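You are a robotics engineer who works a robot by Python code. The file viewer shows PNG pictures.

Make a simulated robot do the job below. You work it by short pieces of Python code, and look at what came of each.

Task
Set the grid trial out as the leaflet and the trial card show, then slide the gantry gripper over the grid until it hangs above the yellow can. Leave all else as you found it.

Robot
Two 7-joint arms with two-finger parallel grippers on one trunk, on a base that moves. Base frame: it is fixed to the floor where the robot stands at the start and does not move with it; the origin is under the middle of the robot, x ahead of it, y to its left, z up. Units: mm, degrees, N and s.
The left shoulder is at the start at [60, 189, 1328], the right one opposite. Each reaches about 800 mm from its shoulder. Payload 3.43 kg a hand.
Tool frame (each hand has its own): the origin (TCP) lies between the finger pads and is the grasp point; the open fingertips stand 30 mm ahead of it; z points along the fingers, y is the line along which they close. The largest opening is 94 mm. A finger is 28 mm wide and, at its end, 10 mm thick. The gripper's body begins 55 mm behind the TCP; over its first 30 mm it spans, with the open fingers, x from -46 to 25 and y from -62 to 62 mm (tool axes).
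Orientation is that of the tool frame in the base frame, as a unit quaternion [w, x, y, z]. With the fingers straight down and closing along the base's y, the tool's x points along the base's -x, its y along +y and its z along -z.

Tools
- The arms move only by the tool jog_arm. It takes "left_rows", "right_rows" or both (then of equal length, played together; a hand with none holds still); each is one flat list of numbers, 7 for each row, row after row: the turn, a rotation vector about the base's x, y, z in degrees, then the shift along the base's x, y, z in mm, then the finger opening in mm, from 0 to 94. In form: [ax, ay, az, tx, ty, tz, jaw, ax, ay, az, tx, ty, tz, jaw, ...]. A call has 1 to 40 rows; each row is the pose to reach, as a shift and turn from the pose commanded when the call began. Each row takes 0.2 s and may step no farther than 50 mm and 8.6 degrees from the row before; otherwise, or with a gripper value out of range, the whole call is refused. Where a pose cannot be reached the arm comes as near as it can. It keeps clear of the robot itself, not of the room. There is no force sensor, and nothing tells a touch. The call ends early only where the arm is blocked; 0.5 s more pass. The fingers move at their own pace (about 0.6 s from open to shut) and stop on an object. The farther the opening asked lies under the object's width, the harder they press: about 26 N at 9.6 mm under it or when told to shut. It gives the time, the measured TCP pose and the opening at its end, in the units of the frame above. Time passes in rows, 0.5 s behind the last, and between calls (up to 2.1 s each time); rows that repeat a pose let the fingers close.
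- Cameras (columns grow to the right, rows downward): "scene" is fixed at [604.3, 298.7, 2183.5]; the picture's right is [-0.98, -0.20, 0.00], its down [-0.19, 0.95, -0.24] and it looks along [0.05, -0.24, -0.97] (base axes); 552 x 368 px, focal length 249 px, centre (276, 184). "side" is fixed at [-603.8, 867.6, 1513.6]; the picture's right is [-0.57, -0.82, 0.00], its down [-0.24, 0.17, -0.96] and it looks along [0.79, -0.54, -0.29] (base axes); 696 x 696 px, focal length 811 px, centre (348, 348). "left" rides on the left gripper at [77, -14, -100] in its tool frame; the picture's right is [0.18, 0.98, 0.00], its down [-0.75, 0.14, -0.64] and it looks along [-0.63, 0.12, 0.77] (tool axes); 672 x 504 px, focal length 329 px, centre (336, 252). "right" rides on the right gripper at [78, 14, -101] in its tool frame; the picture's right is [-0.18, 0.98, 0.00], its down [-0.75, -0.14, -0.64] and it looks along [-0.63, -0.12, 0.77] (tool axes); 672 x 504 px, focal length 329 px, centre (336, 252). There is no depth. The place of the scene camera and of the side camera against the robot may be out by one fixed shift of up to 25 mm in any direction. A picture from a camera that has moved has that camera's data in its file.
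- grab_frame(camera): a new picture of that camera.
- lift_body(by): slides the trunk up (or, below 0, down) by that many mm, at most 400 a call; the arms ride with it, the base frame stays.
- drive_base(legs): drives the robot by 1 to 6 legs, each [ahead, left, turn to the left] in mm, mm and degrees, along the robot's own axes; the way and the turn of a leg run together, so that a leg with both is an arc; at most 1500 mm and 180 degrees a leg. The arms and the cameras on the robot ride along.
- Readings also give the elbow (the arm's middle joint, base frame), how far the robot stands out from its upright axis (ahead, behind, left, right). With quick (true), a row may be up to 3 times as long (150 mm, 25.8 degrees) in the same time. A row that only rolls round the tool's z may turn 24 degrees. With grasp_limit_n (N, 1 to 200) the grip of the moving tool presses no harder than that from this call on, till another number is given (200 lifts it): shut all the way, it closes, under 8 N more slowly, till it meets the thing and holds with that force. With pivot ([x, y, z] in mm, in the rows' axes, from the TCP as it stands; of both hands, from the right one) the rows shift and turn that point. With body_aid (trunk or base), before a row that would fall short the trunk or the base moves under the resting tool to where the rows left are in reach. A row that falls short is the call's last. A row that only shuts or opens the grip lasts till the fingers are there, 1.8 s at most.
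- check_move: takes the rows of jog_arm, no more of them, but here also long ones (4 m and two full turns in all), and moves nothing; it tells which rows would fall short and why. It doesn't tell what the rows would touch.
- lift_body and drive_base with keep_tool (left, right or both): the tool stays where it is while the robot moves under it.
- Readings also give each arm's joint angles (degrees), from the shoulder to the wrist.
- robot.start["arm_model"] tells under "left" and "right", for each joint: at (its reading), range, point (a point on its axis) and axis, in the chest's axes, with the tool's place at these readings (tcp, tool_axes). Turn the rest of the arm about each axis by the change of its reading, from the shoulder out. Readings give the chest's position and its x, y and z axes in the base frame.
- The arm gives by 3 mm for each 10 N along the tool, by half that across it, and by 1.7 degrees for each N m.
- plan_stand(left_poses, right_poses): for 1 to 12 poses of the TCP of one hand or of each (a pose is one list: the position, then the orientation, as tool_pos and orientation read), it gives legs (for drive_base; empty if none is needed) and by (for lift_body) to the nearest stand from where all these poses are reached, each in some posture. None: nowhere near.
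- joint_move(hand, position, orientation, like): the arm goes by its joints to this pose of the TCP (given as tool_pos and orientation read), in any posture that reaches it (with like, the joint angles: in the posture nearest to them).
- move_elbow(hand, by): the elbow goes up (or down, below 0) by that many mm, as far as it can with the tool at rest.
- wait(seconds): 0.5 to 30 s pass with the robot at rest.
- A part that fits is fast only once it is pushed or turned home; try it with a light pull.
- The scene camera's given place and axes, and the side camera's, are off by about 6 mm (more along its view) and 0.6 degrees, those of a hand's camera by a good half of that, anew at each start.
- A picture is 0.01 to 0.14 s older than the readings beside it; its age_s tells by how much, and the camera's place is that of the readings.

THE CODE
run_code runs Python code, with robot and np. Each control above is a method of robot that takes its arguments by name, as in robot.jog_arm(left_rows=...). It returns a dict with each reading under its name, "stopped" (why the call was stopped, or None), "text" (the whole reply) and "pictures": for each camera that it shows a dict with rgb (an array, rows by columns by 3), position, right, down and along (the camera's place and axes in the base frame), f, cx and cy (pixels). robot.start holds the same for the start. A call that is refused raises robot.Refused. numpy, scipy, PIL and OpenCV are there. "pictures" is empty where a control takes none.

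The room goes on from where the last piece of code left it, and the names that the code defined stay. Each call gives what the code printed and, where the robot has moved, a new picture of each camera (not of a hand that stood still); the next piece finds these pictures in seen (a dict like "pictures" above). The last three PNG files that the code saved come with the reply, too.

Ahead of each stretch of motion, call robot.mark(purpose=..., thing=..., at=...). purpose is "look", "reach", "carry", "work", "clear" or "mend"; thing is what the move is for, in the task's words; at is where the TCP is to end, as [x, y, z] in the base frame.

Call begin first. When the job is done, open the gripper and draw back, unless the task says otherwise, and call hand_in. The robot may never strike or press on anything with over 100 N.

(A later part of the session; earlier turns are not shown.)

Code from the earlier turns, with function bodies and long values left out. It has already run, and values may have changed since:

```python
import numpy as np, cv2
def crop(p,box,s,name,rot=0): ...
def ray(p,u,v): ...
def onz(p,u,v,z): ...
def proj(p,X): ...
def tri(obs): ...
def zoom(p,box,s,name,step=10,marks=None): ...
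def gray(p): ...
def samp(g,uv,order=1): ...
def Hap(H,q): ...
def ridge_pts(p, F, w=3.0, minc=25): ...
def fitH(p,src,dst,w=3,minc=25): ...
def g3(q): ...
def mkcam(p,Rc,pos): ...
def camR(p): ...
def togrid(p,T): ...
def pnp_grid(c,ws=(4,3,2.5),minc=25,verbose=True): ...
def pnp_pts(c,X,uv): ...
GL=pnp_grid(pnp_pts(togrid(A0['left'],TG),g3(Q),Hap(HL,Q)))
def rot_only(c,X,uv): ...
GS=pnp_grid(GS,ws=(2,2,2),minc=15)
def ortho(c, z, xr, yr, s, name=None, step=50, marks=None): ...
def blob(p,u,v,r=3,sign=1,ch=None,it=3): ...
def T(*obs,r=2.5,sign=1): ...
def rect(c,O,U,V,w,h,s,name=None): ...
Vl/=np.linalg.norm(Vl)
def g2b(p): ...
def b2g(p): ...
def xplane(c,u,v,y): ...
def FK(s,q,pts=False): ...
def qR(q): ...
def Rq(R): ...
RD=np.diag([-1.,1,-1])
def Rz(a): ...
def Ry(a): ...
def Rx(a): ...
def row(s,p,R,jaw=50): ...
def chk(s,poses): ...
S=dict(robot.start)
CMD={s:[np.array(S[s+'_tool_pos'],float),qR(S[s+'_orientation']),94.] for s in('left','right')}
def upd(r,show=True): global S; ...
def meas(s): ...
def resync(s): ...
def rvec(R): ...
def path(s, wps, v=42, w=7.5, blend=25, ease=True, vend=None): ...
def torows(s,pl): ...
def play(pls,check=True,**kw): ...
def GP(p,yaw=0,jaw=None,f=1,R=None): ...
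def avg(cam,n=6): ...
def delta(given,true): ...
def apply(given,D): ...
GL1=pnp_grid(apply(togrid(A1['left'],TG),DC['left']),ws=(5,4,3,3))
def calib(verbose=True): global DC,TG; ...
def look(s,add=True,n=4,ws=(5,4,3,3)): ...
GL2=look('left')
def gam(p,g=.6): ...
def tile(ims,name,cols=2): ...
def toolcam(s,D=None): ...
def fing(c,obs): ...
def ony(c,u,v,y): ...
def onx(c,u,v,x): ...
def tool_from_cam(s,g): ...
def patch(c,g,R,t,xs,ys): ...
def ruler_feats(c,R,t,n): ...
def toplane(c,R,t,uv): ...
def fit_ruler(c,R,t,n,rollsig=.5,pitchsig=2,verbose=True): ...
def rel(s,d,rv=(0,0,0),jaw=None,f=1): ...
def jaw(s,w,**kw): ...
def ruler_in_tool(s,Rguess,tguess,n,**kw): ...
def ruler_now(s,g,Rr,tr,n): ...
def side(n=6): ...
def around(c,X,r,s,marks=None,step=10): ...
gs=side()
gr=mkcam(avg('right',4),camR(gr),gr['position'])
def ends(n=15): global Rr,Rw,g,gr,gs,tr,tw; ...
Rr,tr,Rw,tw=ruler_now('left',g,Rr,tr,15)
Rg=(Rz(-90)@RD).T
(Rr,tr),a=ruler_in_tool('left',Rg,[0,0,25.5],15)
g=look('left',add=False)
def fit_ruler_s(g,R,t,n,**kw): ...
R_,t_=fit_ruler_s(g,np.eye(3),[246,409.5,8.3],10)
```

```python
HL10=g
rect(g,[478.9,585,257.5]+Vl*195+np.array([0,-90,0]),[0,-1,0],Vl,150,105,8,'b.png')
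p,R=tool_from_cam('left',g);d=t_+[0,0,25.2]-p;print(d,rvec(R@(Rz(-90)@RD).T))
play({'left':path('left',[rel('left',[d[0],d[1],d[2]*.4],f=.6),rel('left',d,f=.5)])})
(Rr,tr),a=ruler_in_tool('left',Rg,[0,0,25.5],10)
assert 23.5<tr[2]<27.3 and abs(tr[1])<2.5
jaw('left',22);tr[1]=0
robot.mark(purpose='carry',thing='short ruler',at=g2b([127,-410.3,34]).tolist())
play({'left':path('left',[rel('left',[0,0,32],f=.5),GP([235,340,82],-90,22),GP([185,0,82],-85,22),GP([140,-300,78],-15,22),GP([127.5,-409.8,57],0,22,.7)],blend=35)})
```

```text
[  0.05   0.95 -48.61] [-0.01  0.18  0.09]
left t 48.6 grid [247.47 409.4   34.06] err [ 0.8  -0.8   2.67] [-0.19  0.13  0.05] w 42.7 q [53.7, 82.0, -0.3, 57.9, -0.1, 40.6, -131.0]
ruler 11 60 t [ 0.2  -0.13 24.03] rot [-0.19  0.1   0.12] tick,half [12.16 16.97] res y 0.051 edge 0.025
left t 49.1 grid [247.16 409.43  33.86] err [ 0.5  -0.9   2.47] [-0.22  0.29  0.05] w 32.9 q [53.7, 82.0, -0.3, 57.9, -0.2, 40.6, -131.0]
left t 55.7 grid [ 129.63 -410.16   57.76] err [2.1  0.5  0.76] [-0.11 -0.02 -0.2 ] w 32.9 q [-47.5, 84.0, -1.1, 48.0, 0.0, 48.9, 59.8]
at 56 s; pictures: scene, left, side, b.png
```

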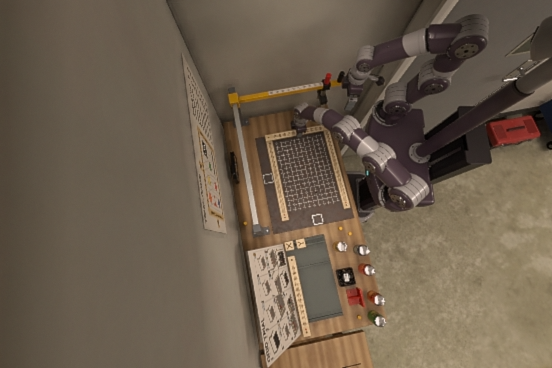

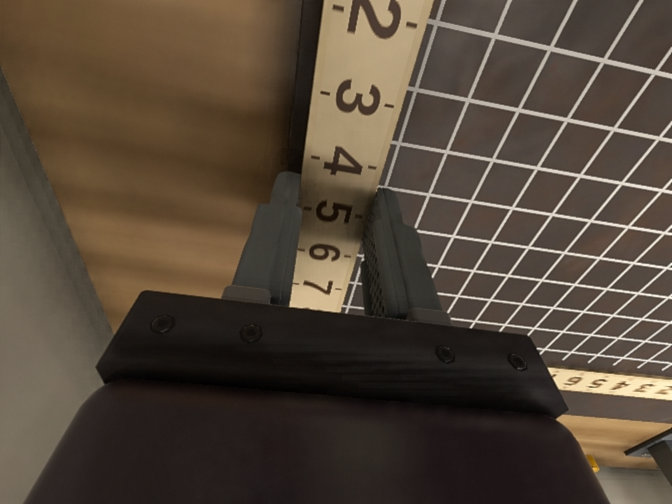

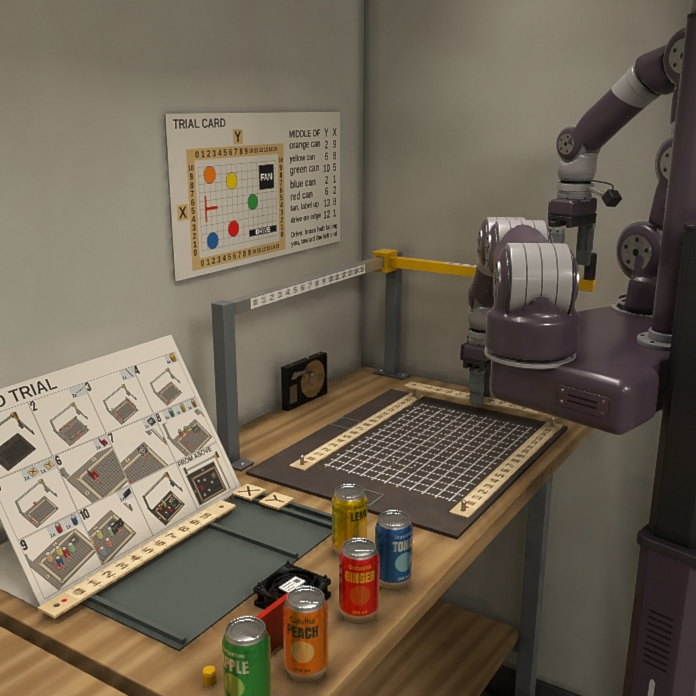

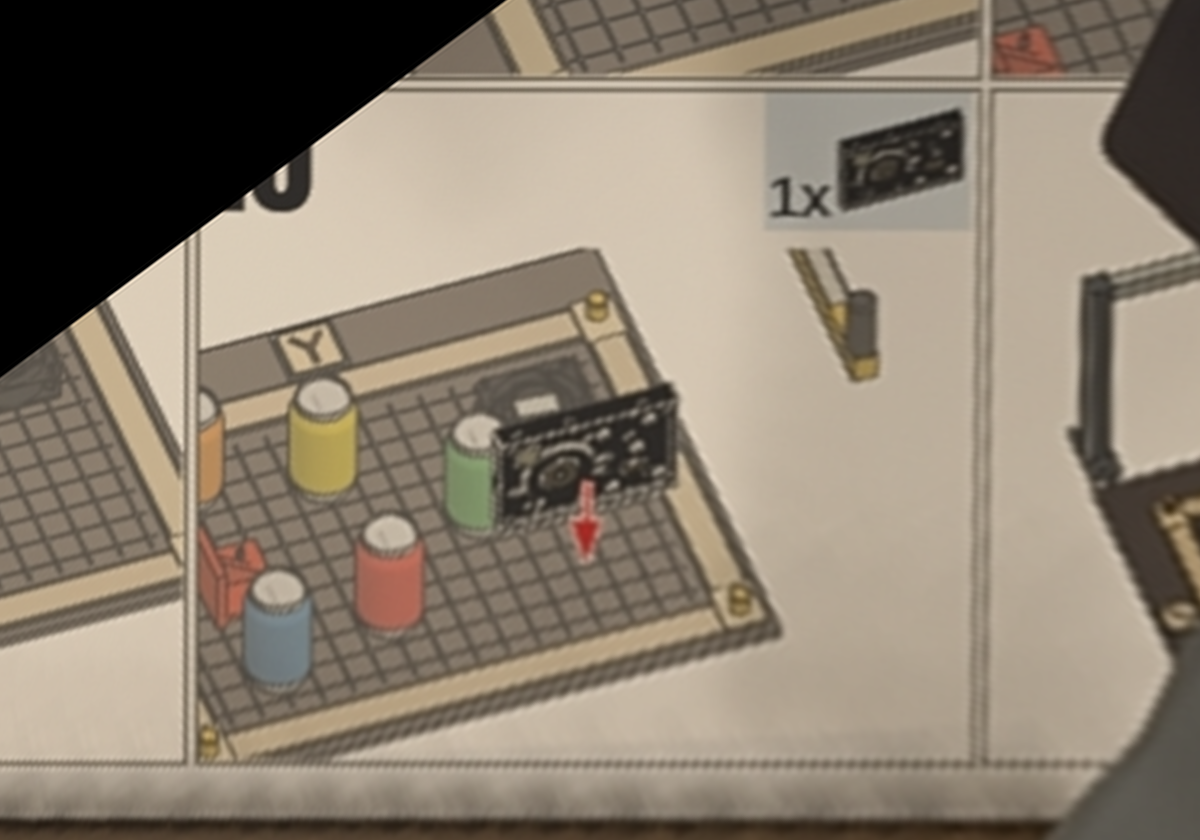

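```python
ends(10)
```

```text
pnp 114 0.011 0.029 [  43.29 -424.21  161.58]
shift [-0.07 -1.08  0.16] [0.02 0.01 0.04]
ruler 6 12 t [ 0.27 -0.09 23.75] rot [0.1  0.25 0.  ] tick,half [12.11 16.94] res y 0.033 edge 0.017
tool [ 127.72 -409.9    55.85] ruler mid [ 127.43 -409.99   32.09] holes [ -37.66 -409.2    33.18] [ 292.53 -410.79   31.  ] rot [ 0.07  0.38 -0.28]
at 56 s; pictures: a.png
```

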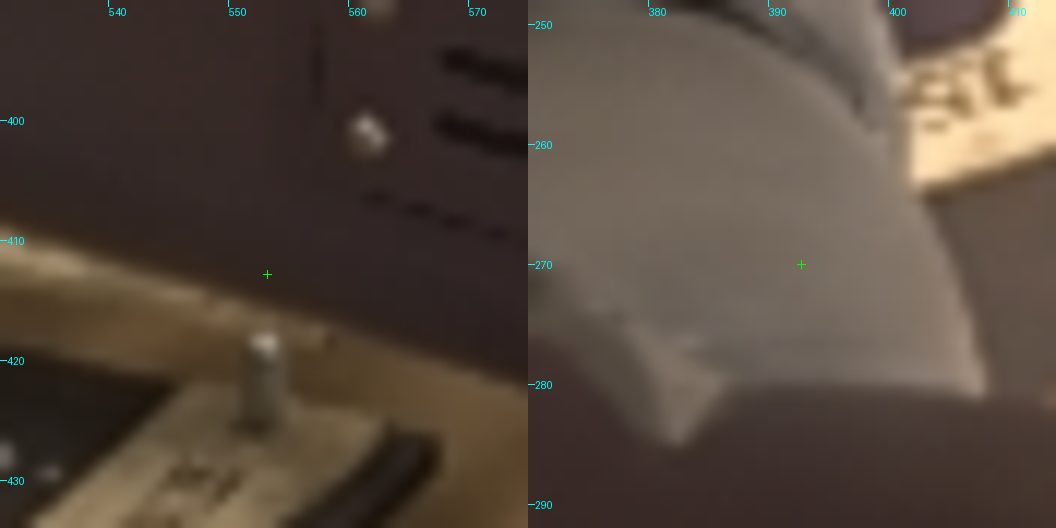

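```python
play({'left':path('left',[rel('left',[-.45,-.2,-4],[0,-.2,.28],f=.08),rel('left',[-.45,-.2,-17],[0,-.2,.28],f=.15)])})
def ends2(n=10):
    global g,Rr,tr,Rw,tw,gs,gr
    g=look('left',ws=(8,6,5,5));Rr,tr,Rw,tw=ruler_now('left',g,Rr,tr,n)
    gs=side();gr=mkcam(avg('right',4),camR(gr),gr['position']);h={15:220.1,10:165}[n]
    hl,hr=tw+Rw[:,1]*h,tw-Rw[:,1]*h
    tile([around(gs,hl,22,10,[hl]),around(gs,hr,22,10,[hr]),around(gr,hl,22,10,[hl]),around(gr,hr,22,10,[hr])],'a.png')
ends2()
```

```text
left t 57.2 grid [ 127.   -409.7    40.86] err [-0.16  0.25  0.86] [ 0.1  -0.13 -0.23] w 32.9 q [-47.8, 86.5, -1.1, 46.0, -0.5, 48.2, 60.7]
pnp 100 0.013 0.055 [  41.42 -424.84  144.98]
shift [-0.91 -0.58  0.2 ] [-0.02 -0.03  0.04]
ruler 5 35 t [ 0.24 -0.05 23.8 ] rot [ 0.05 -0.07 -0.06] tick,half [12.12 16.93] res y 0.033 edge 0.016
tool [ 126.51 -410.08   39.84] ruler mid [ 126.43 -410.14   16.04] holes [ -38.67 -410.45   15.76] [ 291.53 -409.83   16.33] rot [ 0.01 -0.1   0.11]
at 57 s; pictures: scene, left, side, a.png
```

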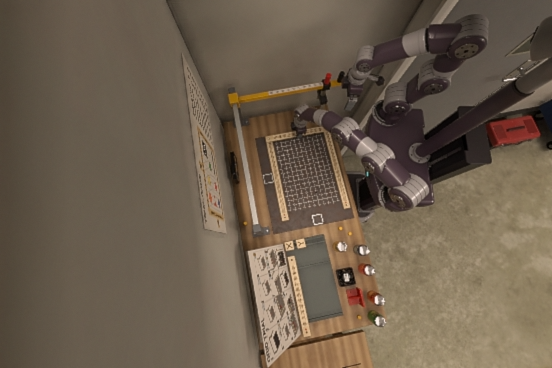

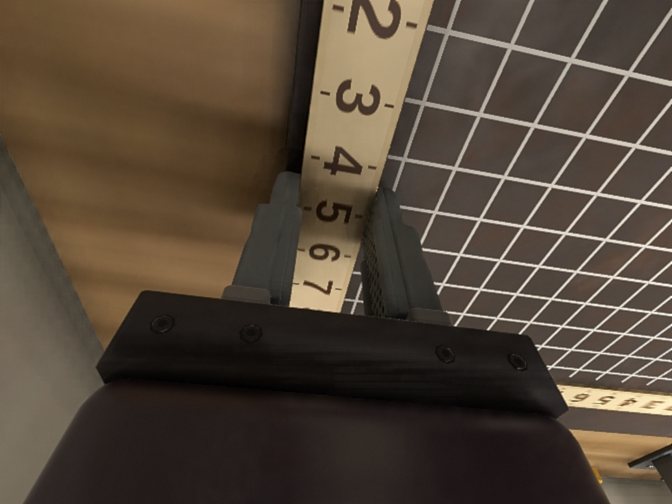

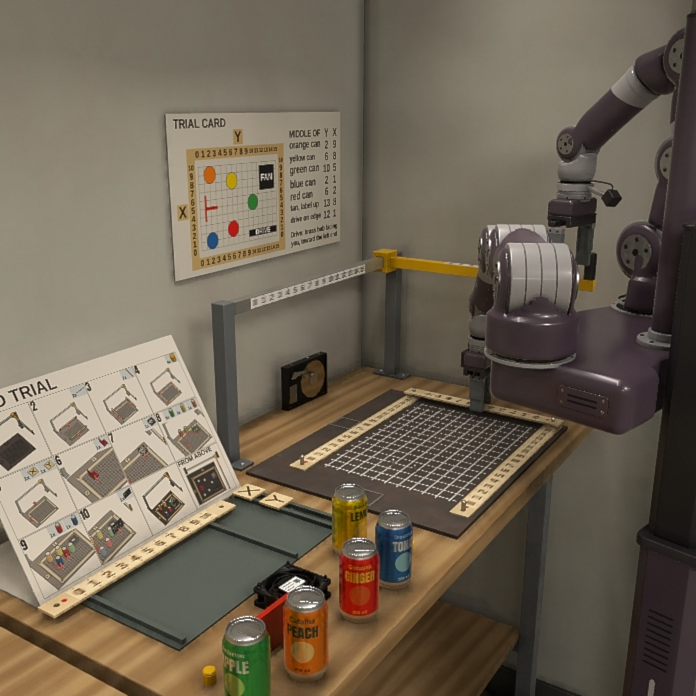

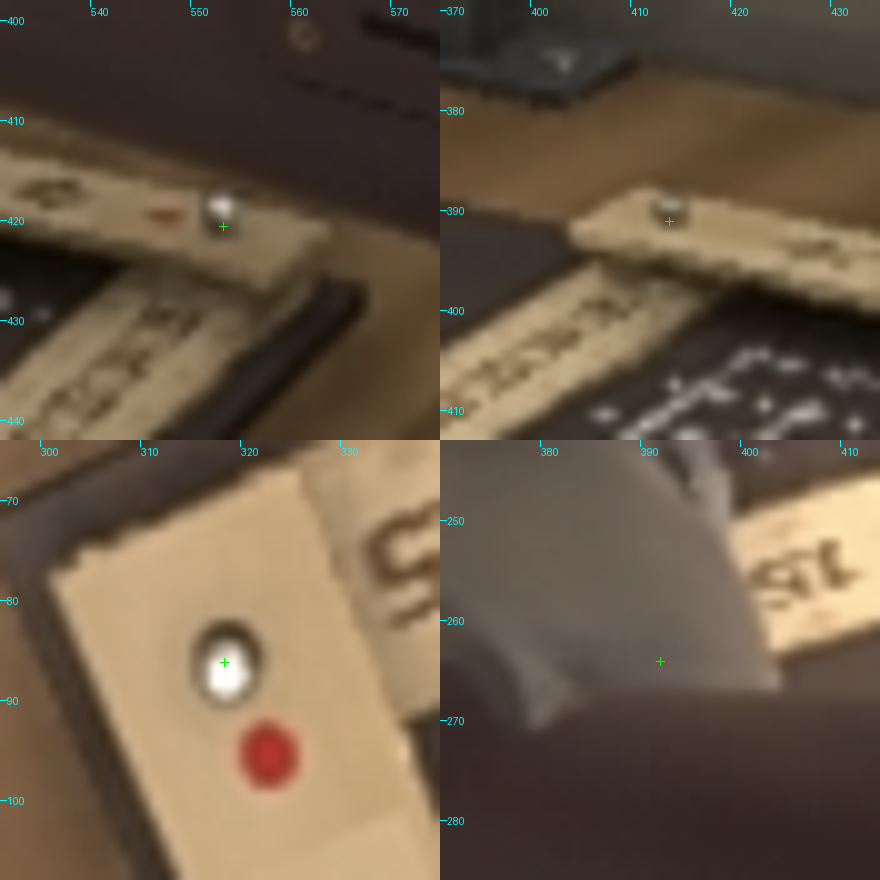

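```python
play({'left':path('left',[rel('left',[.3,0,-7.4],f=.15)])})
robot.mark(purpose='clear',thing='short ruler',at=g2b([127,-410,70]).tolist())
jaw('left',42)
g=look('left',ws=(8,6,5,5));_=ruler_now('left',g,Rr,tr+[0,0,.3],10);calib(False)
robot.mark(purpose='reach',thing='second short ruler',at=g2b([301,387,33]).tolist())
play({'left':path('left',[rel('left',[0,0,30],f=.7),GP([150,-320,90],-15,41),GP([215,40,100],-85,41),GP([280,320,85],-90,41),GP([300,387,66],-90,41,.7)],blend=30)})
g=look('left',add=False);print(tool_from_cam('left',g)[0])
R_,t_=fit_ruler_s(g,np.eye(3),[301.5,409.5,8.],10)
ortho(g,7.8,(270,370),(350,480),8,'a.png',10);print(g['position'])
```

```text
left t 58.0 grid [ 127.3  -410.26   32.56] err [ 0.06 -0.26 -0.04] [ 0.19  0.01 -0.12] w 32.9 q [-47.7, 88.5, -1.6, 43.9, -0.3, 49.0, 60.5]
left t 58.6 grid [ 127.03 -410.15   32.46] err [-0.24 -0.26 -0.14] [ 0.06  0.1  -0.12] w 41.9 q [-47.7, 88.7, -1.7, 43.8, -0.2, 49.2, 60.5]
pnp 87 0.011 0.032 [  41.86 -424.97  137.67]
shift [-0.4   0.8  -0.23] [-0.    0.09  0.02]
ruler 6 49 t [-0.2  -0.23 24.31] rot [ 0.13 -0.22  0.07] tick,half [12.16 17.01] res y 0.066 edge 0.026
tool [ 126.4  -409.94   32.13] ruler mid [ 126.63 -410.11    7.81] holes [ -38.47 -410.13    7.79] [ 291.73 -410.09    7.84] rot [ 0.05 -0.01  0.01]
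left t 64.5 grid [298.43 386.98  66.7 ] err [-1.44 -0.63  0.7 ] [-0.06 -0.09  0.02] w 41.9 q [48.5, 82.6, -2.8, 51.6, 0.2, 48.5, -126.0]
[299.2  385.91  66.34]
ruler 14 94 t [302.77 408.9    8.27] rot [-0.16 -0.01  0.01] tick,half [12.25 17.  ] res y 0.074 edge 0.031
[284.02 470.66 171.7 ]
at 65 s; pictures: scene, left, side, a.png
```

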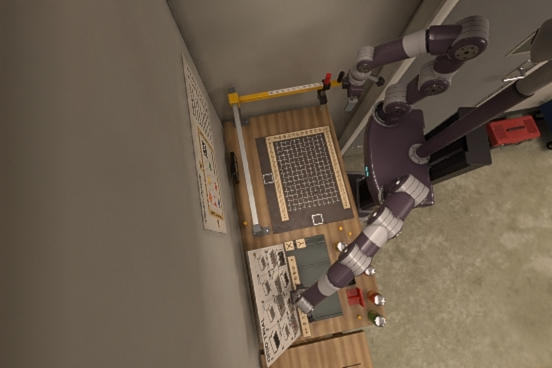

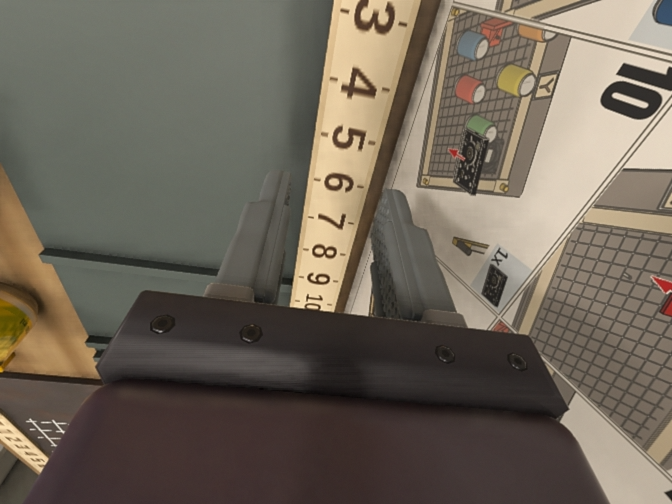

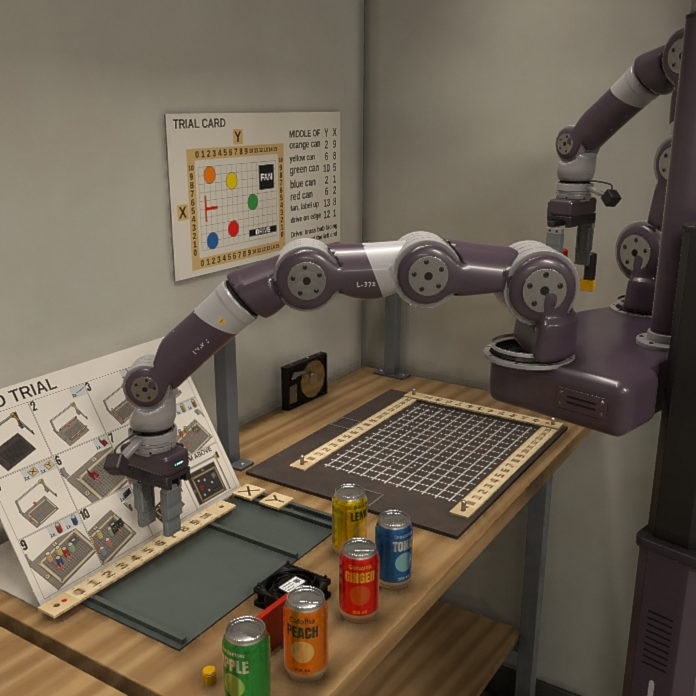

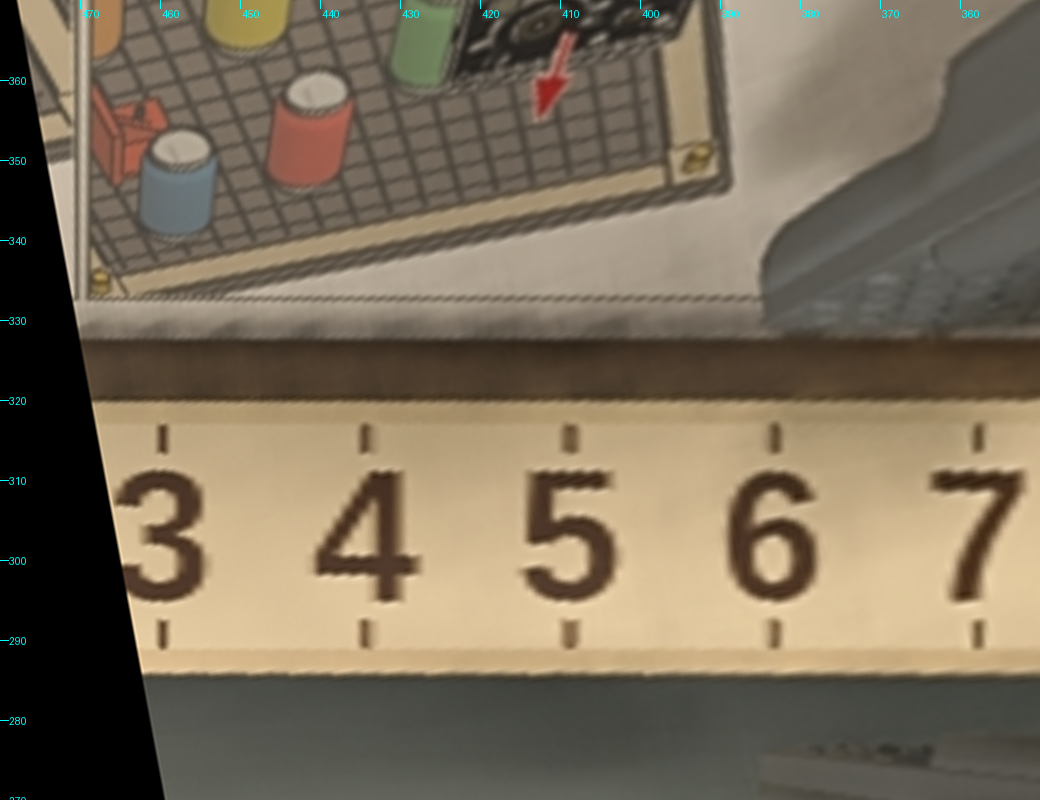

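```python
p,R=tool_from_cam('left',g);d=t_+[-.3,0,26.3]-p;d[1]=0;print(d)
play({'left':path('left',[rel('left',[d[0],0,d[2]*.45],jaw=38.5,f=.3),rel('left',d,jaw=38.5,f=.25)])})
(Rr,tr),a=ruler_in_tool('left',Rg,[23,0,26.3],10)
```

```text
[  3.28   0.   -31.77]
left t 66.0 grid [303.58 386.33  35.2 ] err [ 0.54 -0.5   0.97] [-0.16 -0.03  0.02] w 39.0 q [48.1, 89.8, -4.0, 44.3, 0.2, 49.9, -125.7]
ruler 9 47 t [24.02 -0.42 26.14] rot [ 0.09 -0.04  0.1 ] tick,half [12.23 16.98] res y 0.028 edge 0.022
at 66 s; pictures: scene, left, side
```

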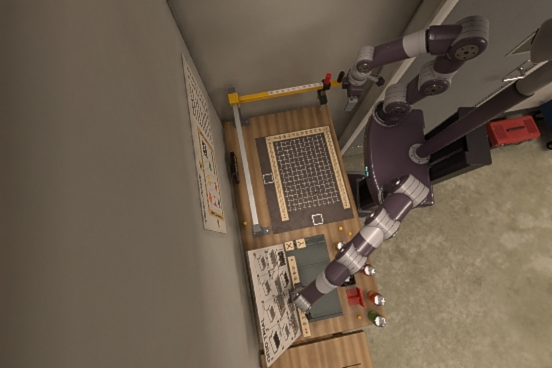

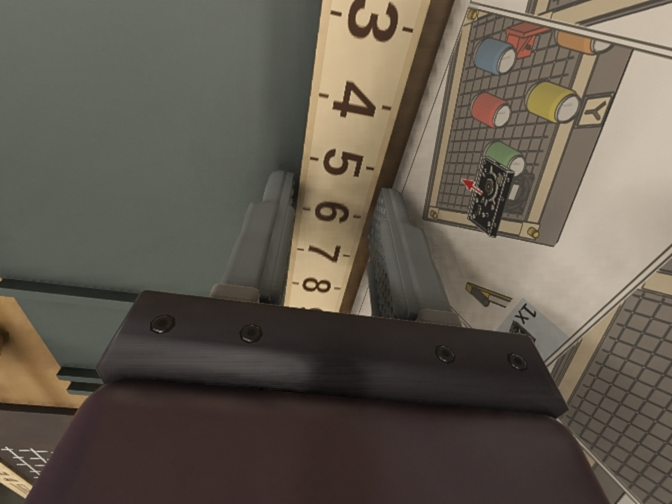

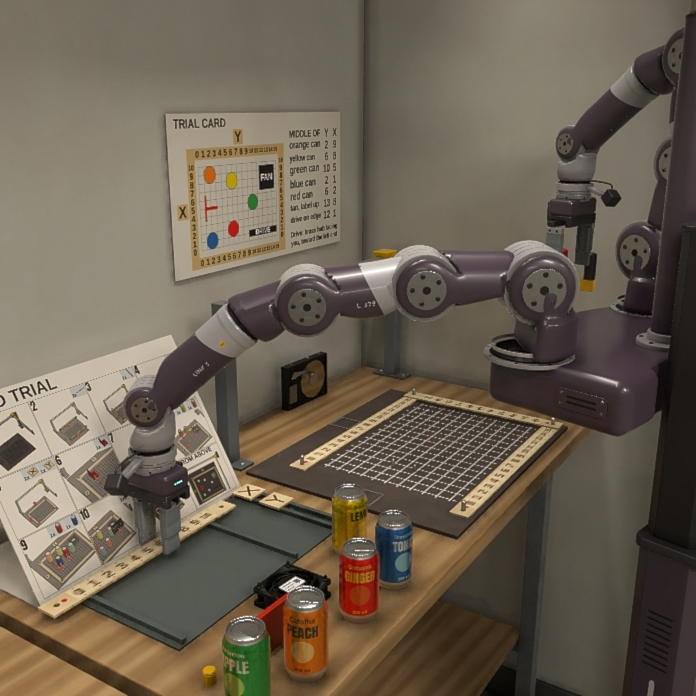

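```python
jaw('left',22);tr[1]=0
robot.mark(purpose='carry',thing='second short ruler',at=g2b([151,30,34]).tolist())
play({'left':path('left',[rel('left',[-3,0,25],f=.4),GP([270,335,110],-90,22),GP([220,170,150],-75,22),GP([170,55,145],-25,22),GP([152,31,85],0,22),GP([151.3,30.5,58],0,22,.6)],blend=35)})
ends2()
```

```text
left t 66.5 grid [303.45 386.27  35.6 ] err [ 0.44 -0.6   1.37] [-0.16 -0.03  0.02] w 32.8 q [48.1, 89.7, -4.0, 44.3, 0.2, 50.0, -125.7]
left t 72.0 grid [150.51  30.65  59.7 ] err [-0.79 -0.17  1.7 ] [ 0.13 -0.09  0.13] w 32.8 q [5.8, 51.3, 17.6, 115.7, 0.5, -4.8, 6.3]
pnp 70 0.014 0.04 [ 66.32  16.05 163.56]
shift [-0.54  0.03 -0.57] [-0.12 -0.01 -0.01]
ruler 4 38 t [24.14  0.04 26.45] rot [0.02 0.   0.01] tick,half [12.2  17.03] res y 0.006 edge 0.01
tool [150.76  30.89  57.91] ruler mid [126.64  30.87  31.46] holes [-38.46  30.71  31.28] [291.74  31.03  31.63] rot [-0.09 -0.06  0.05]
at 72 s; pictures: scene, left, side, a.png
```

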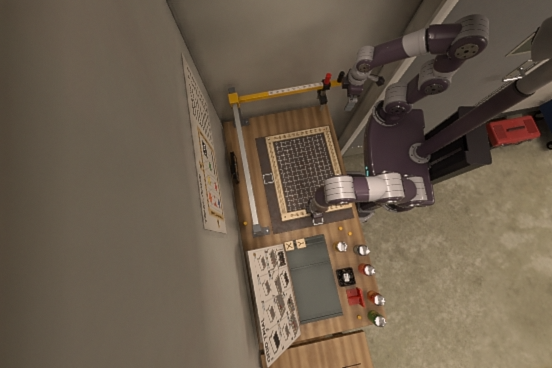

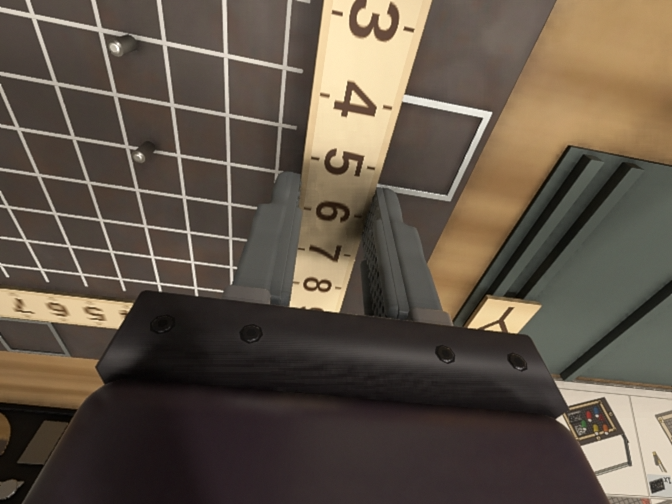

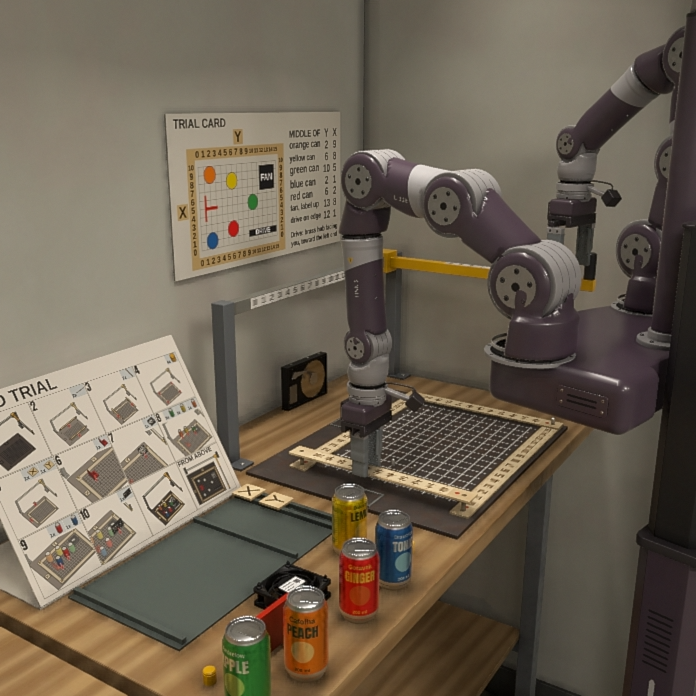

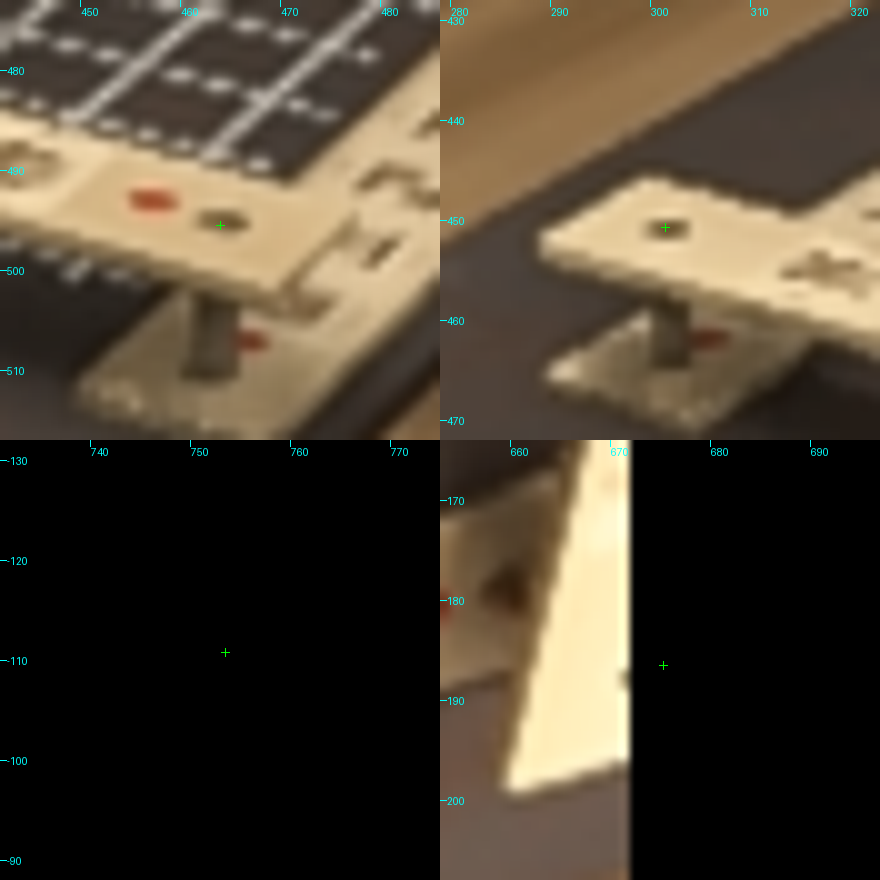

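```python
PINV=[g]
play({'left':path('left',[rel('left',[.1,-1.4,-3.5],[0,0,-.04],f=.06),rel('left',[.1,-1.4,-17],[0,0,-.04],f=.15)])})
ends2()
```

```text
left t 73.4 grid [152.45  29.08  41.8 ] err [0.98 0.39 0.8 ] [ 0.25 -0.06  0.17] w 32.8 q [5.5, 54.2, 18.3, 113.4, 0.6, -6.0, 6.5]
pnp 63 0.013 0.04 [ 66.36  14.25 147.02]
shift [ 0.75  0.41 -0.31] [-0.04  0.03 -0.06]
ruler 4 30 t [24.13  0.04 26.46] rot [ 0.02 -0.03  0.  ] tick,half [12.19 17.03] res y 0.007 edge 0.013
tool [150.79  29.02  41.35] ruler mid [126.66  29.05  14.89] holes [-38.44  29.1   14.67] [291.76  28.99  15.11] rot [-0.09 -0.07 -0.02]
at 73 s; pictures: scene, left, side, a.png
```

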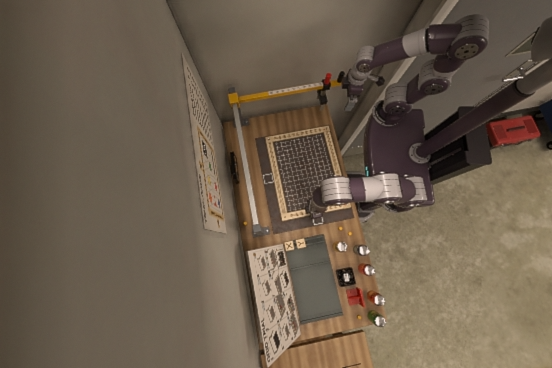

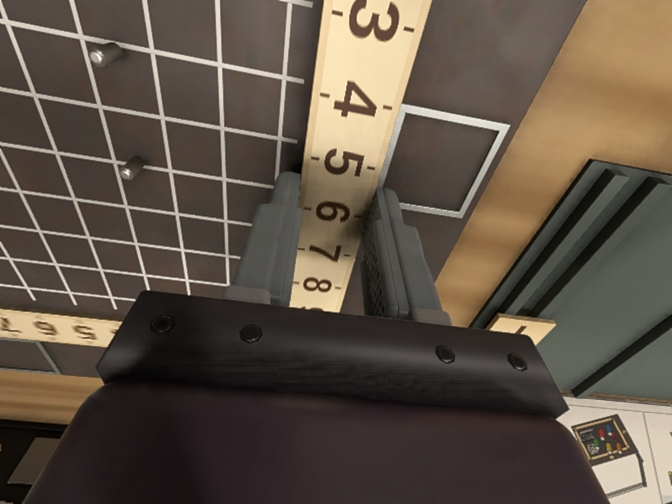

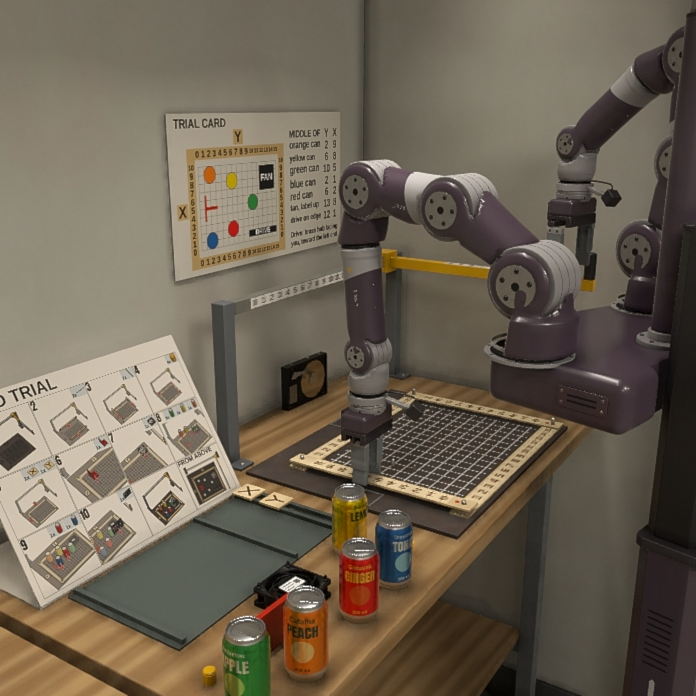

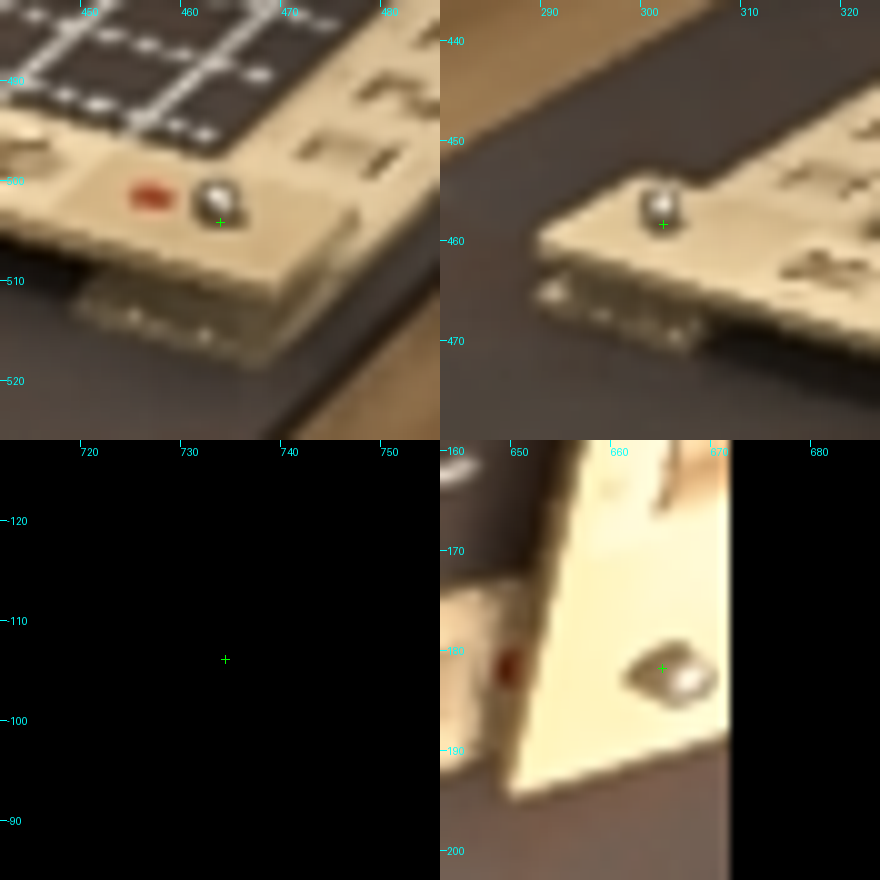

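```python
PINV.append(g)
play({'left':path('left',[rel('left',[0,.2,-6.6],f=.15)])})
robot.mark(purpose='clear',thing='second short ruler',at=g2b([151,30,70]).tolist())
jaw('left',42)
g=look('left',ws=(8,6,5,5));_=ruler_now('left',g,Rr,tr,10);calib()
print('robot',b2g(S['chest position']),S['robot x, y, heading'])
tile([zoom(GL,(455,55,510,115),10,None),zoom(GL2,(455,175,525,215),9,None),zoom(GS,(195,660,225,692),18,None),zoom(GL1,(580,0,660,62),8,None)],'a.png')
```

```text
left t 74.2 grid [152.14  29.1   36.  ] err [0.76 0.1  1.6 ] [ 0.18 -0.31  0.17] w 32.8 q [5.5, 55.3, 18.6, 112.6, 0.6, -6.9, 6.6]
left t 74.8 grid [149.28  30.3   35.2 ] err [-2.34  0.1   0.8 ] [0.04 0.36 0.28] w 42.1 q [5.5, 55.5, 18.5, 112.4, 1.1, -6.2, 6.1]
pnp 55 0.024 0.051 [ 65.56  14.58 140.01]
shift [-0.03 -0.67 -1.15] [-0.04  0.05  0.03]
ruler 6 42 t [22.46 -0.23 26.46] rot [ 0.04 -0.49  0.02] tick,half [12.21 17.03] res y 0.015 edge 0.018
tool [149.33  29.68  33.87] ruler mid [126.73  29.44   7.54] holes [-38.37  29.24   6.9 ] [291.83  29.63   8.19] rot [-0.04 -0.22  0.07]
TG [ 22.83 338.24  12.85 856.53] L [-0.24 -0.02  0.23  0.9  -2.29 -7.97] R [ 0.43  0.35 -0.38  1.06 -1.88 -0.06]
left 1 [ 0.42 -0.37  0.36 -0.04 -0.04 -0.01]
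left 1 [-0.13  0.18  0.59 -0.04  0.01 -0.15]
left 1 [ 0.24 -0.88  0.26  0.03 -0.    0.03]
left 1 [-0.6  -0.38  0.3  -0.   -0.04  0.04]
left 1 [-0.09  0.99 -0.13  0.01  0.08  0.01]
left 1 [-0.56  0.06 -0.44 -0.11 -0.02 -0.01]
left 1 [ 0.72  0.44 -0.18 -0.03  0.03 -0.05]
left 1 [-0.06 -0.65 -1.03 -0.03  0.04  0.03]
robot [-244.87 -105.82  412.78] [157.0, -178.6, 10.2]
at 75 s; pictures: scene, left, side, a.png
```

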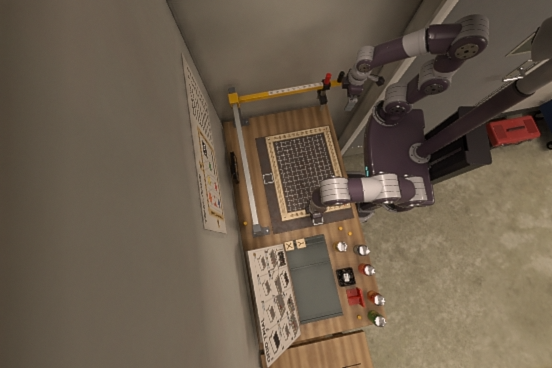

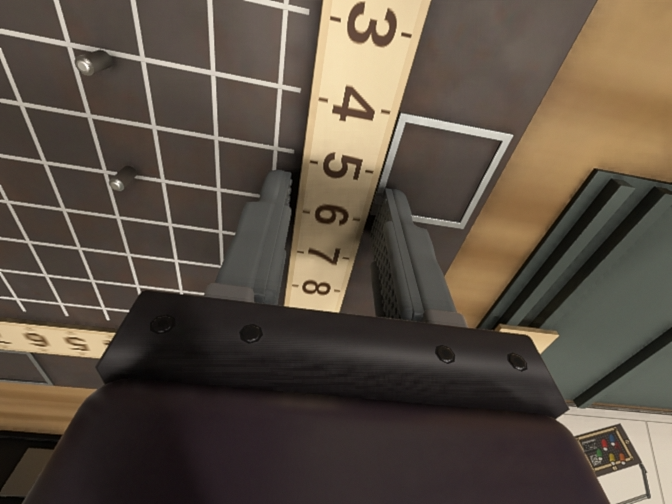

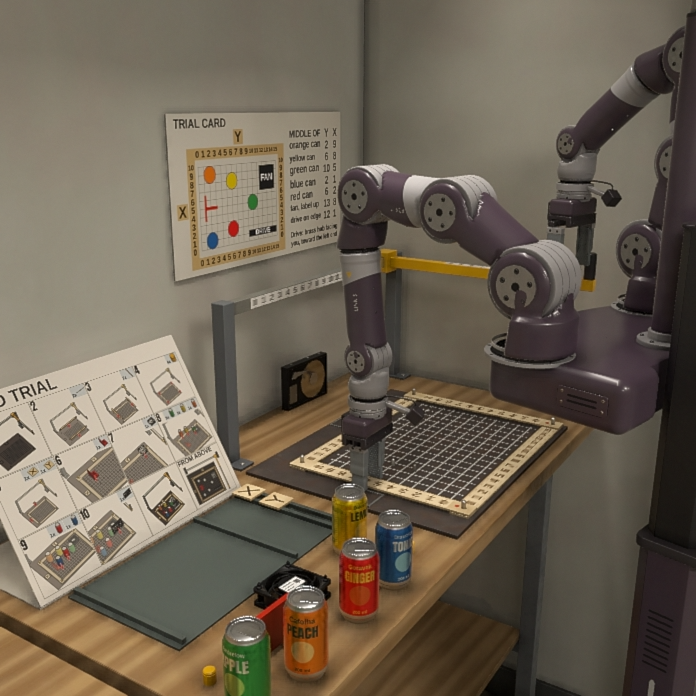

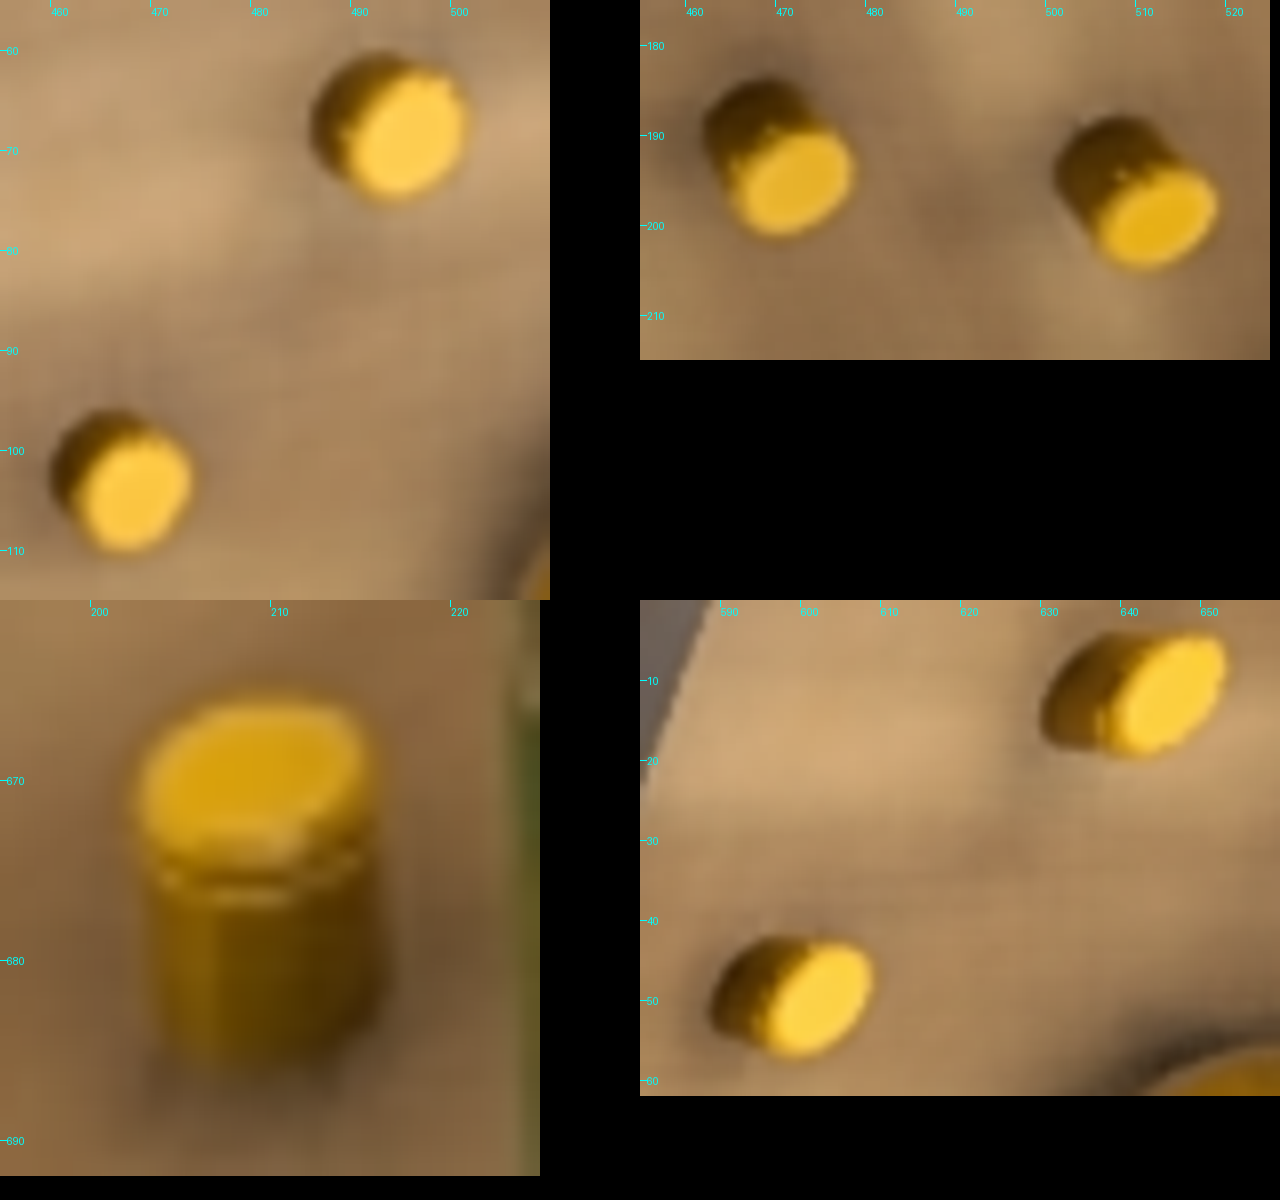

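```python
C1,e=tri([(GL,468.7,104.3),(GL2,472,195.4),(GL1,602.7,49.8)]);print(C1,e)
C2,e=tri([(GL,495.7,68.6),(GL2,512.6,199.2),(GL1,646.5,11.6)]);print(C2,e)
print('base',tri([(GL2,468.3,188.7),(GL1,595.5,48.7)]))
print('C3',onz(GS,209,669.5,C1[2]),np.linalg.norm(onz(GS,202.8,671,C1[2])-onz(GS,215.3,668.3,C1[2])), onz(GS,210,682.5,-4))
def test(**wp):
    rows={}
    for s,w in wp.items():
        p0,R0,_=CMD[s];rows[s+'_rows']=[float(x) for p,R,j,f in w for x in(*rvec(R@R0.T),*(p-p0),j)]
    return robot.check_move(**rows)['text']
Lw=[GP([150,60,130],0,30),GP([80,400,170],0,30),GP([44,560,150],0,30),GP([44,560,150],0,30),GP([44,560,150],0,30)]
pr=b2g(CMD['right'][0]);
for yaw in(0,45,90):
  print('right to C1',yaw,test(left=Lw,right=[GP(pr,-12,30),GP([60,-300,200],0,30),GP([80,0,100],yaw,30),GP([25,142,70],yaw,30),GP([25,142,30],yaw,30)]))
print('right FR',test(right=[GP([60,-330,200],0,30),GP([-38,-410,70],0,30),GP([-38,-410,40],0,30)]))
for yaw in(-90,-45,0,45,90):
  print('left FL',yaw,test(left=[GP([100,30,80],yaw,30),GP([-38,30,65],yaw,30),GP([-38,30,40],yaw,30)]))
print('left C2',test(left=[GP([100,100,80],0,30),GP([-15,175,70],0,30),GP([-15,175,30],0,30)]))
```

```text
[ 24.09 141.99   8.25] [[0.0, -0.1], [0.2, 0.0], [-0.2, 0.3]]
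[-16.52 176.6    8.91] [[0.1, -0.1], [0.2, 0.1], [-0.3, 0.2]]
base (array([ 24.08, 139.47,  -3.99]), [[0.1, 0.4], [-0.4, -0.1]])
C3 [ 44.1  561.1    8.25] 14.805215658936595 [ 38.51 566.4   -4.  ]
right to C1 0 every row is in reach
right to C1 45 every row is in reach
right to C1 90 every row is in reach
right FR every row is in reach
left FL -90 left hand would fall short: row 2, 3 (row 2: the arm would meet the robot's body; short by 25.0 mm and 0.0 degrees; the last pose is in reach with the trunk moved by 100.0 mm; with body_aid the robot looks for a place from which the rows are in reach)
left FL -45 left hand would fall short: row 2, 3 (row 2: the arm would meet the robot's body; short by 24.0 mm and 0.0 degrees; the last pose is in reach with the trunk moved by 100.0 mm; with body_aid the robot looks for a place from which the rows are in reach)
left FL 0 left hand would fall short: row 2, 3 (row 2: the arm would meet the robot's body; short by 31.0 mm and 0.0 degrees; the last pose is in reach with the trunk moved by 100.0 mm; with body_aid the robot looks for a place from which the rows are in reach)
left FL 45 left hand would fall short: row 2, 3 (row 2: the arm would meet the robot's body; short by 24.0 mm and 0.0 degrees; the last pose is in reach with the trunk moved by 100.0 mm; with body_aid the robot looks for a place from which the rows are in reach)
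left FL 90 left hand would fall short: row 2, 3 (row 2: the arm would meet the robot's body; short by 25.0 mm and 0.0 degrees; the last pose is in reach with the trunk moved by 100.0 mm; with body_aid the robot looks for a place from which the rows are in reach)
left C2 every row is in reach
at 75 s; pictures: scene, side
```

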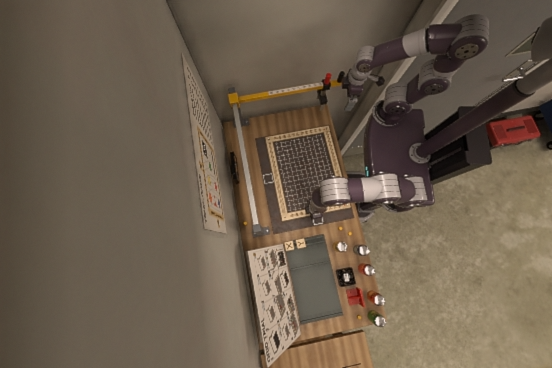

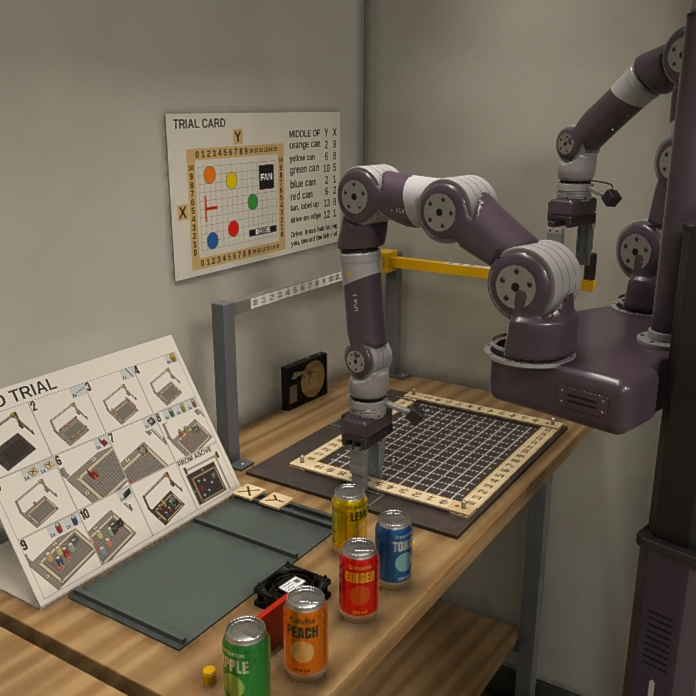

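```python
def TR(yaw,tilt): return Rz(yaw)@Ry(tilt)@RD
def at(pt,R,off): return np.array(pt,float)-R@np.array(off,float)
Rc=TR(-40,12);pg=at(C2,Rc,[0,0,21]);print(pg)
pf=at([-38,29.5,24],Rc,[0,0,21])
print(test(left=[GP([100,100,90],0,30),GP(pg+[0,0,40],jaw=30,R=Rc),GP(pg,jaw=30,R=Rc),GP(pg+[0,0,40],jaw=30,R=Rc),GP(pf+[0,0,25],jaw=30,R=Rc),GP(pf-[0,0,3],jaw=30,R=Rc)]))
robot.mark(purpose='reach',thing='yellow cap',at=g2b(pg).tolist())
play({'left':path('left',[rel('left',[0,0,28],f=.7),GP([70,95,95],jaw=30,R=TR(-25,7)),GP(pg+[0,0,35],jaw=30,R=Rc,f=.8)],blend=30)})
g=look('left',add=False);print(tool_from_cam('left',g)[0])
def circ(c,r,R=np.eye(3),n=36):
    a=np.linspace(0,2*np.pi,n,endpoint=False);return np.array(c)+np.c_[r*np.cos(a),r*np.sin(a),0*a]@R.T
around(g,C2,45,10,np.r_[circ(C2,7.5,n=16),circ(C2-[0,0,16],7.5,n=16)]).save('a.png')
```

```text
[-13.17 173.8   29.45]
every row is in reach
left t 78.0 grid [-15.71 173.86  66.07] err [-2.37 -0.92  1.62] [ 0.26 -0.07 -0.1 ] w 29.5 q [38.6, 50.4, 24.7, 134.7, 24.8, -27.2, -87.9]
[-15.05 173.43  65.36]
at 78 s; pictures: scene, left, side, a.png
```

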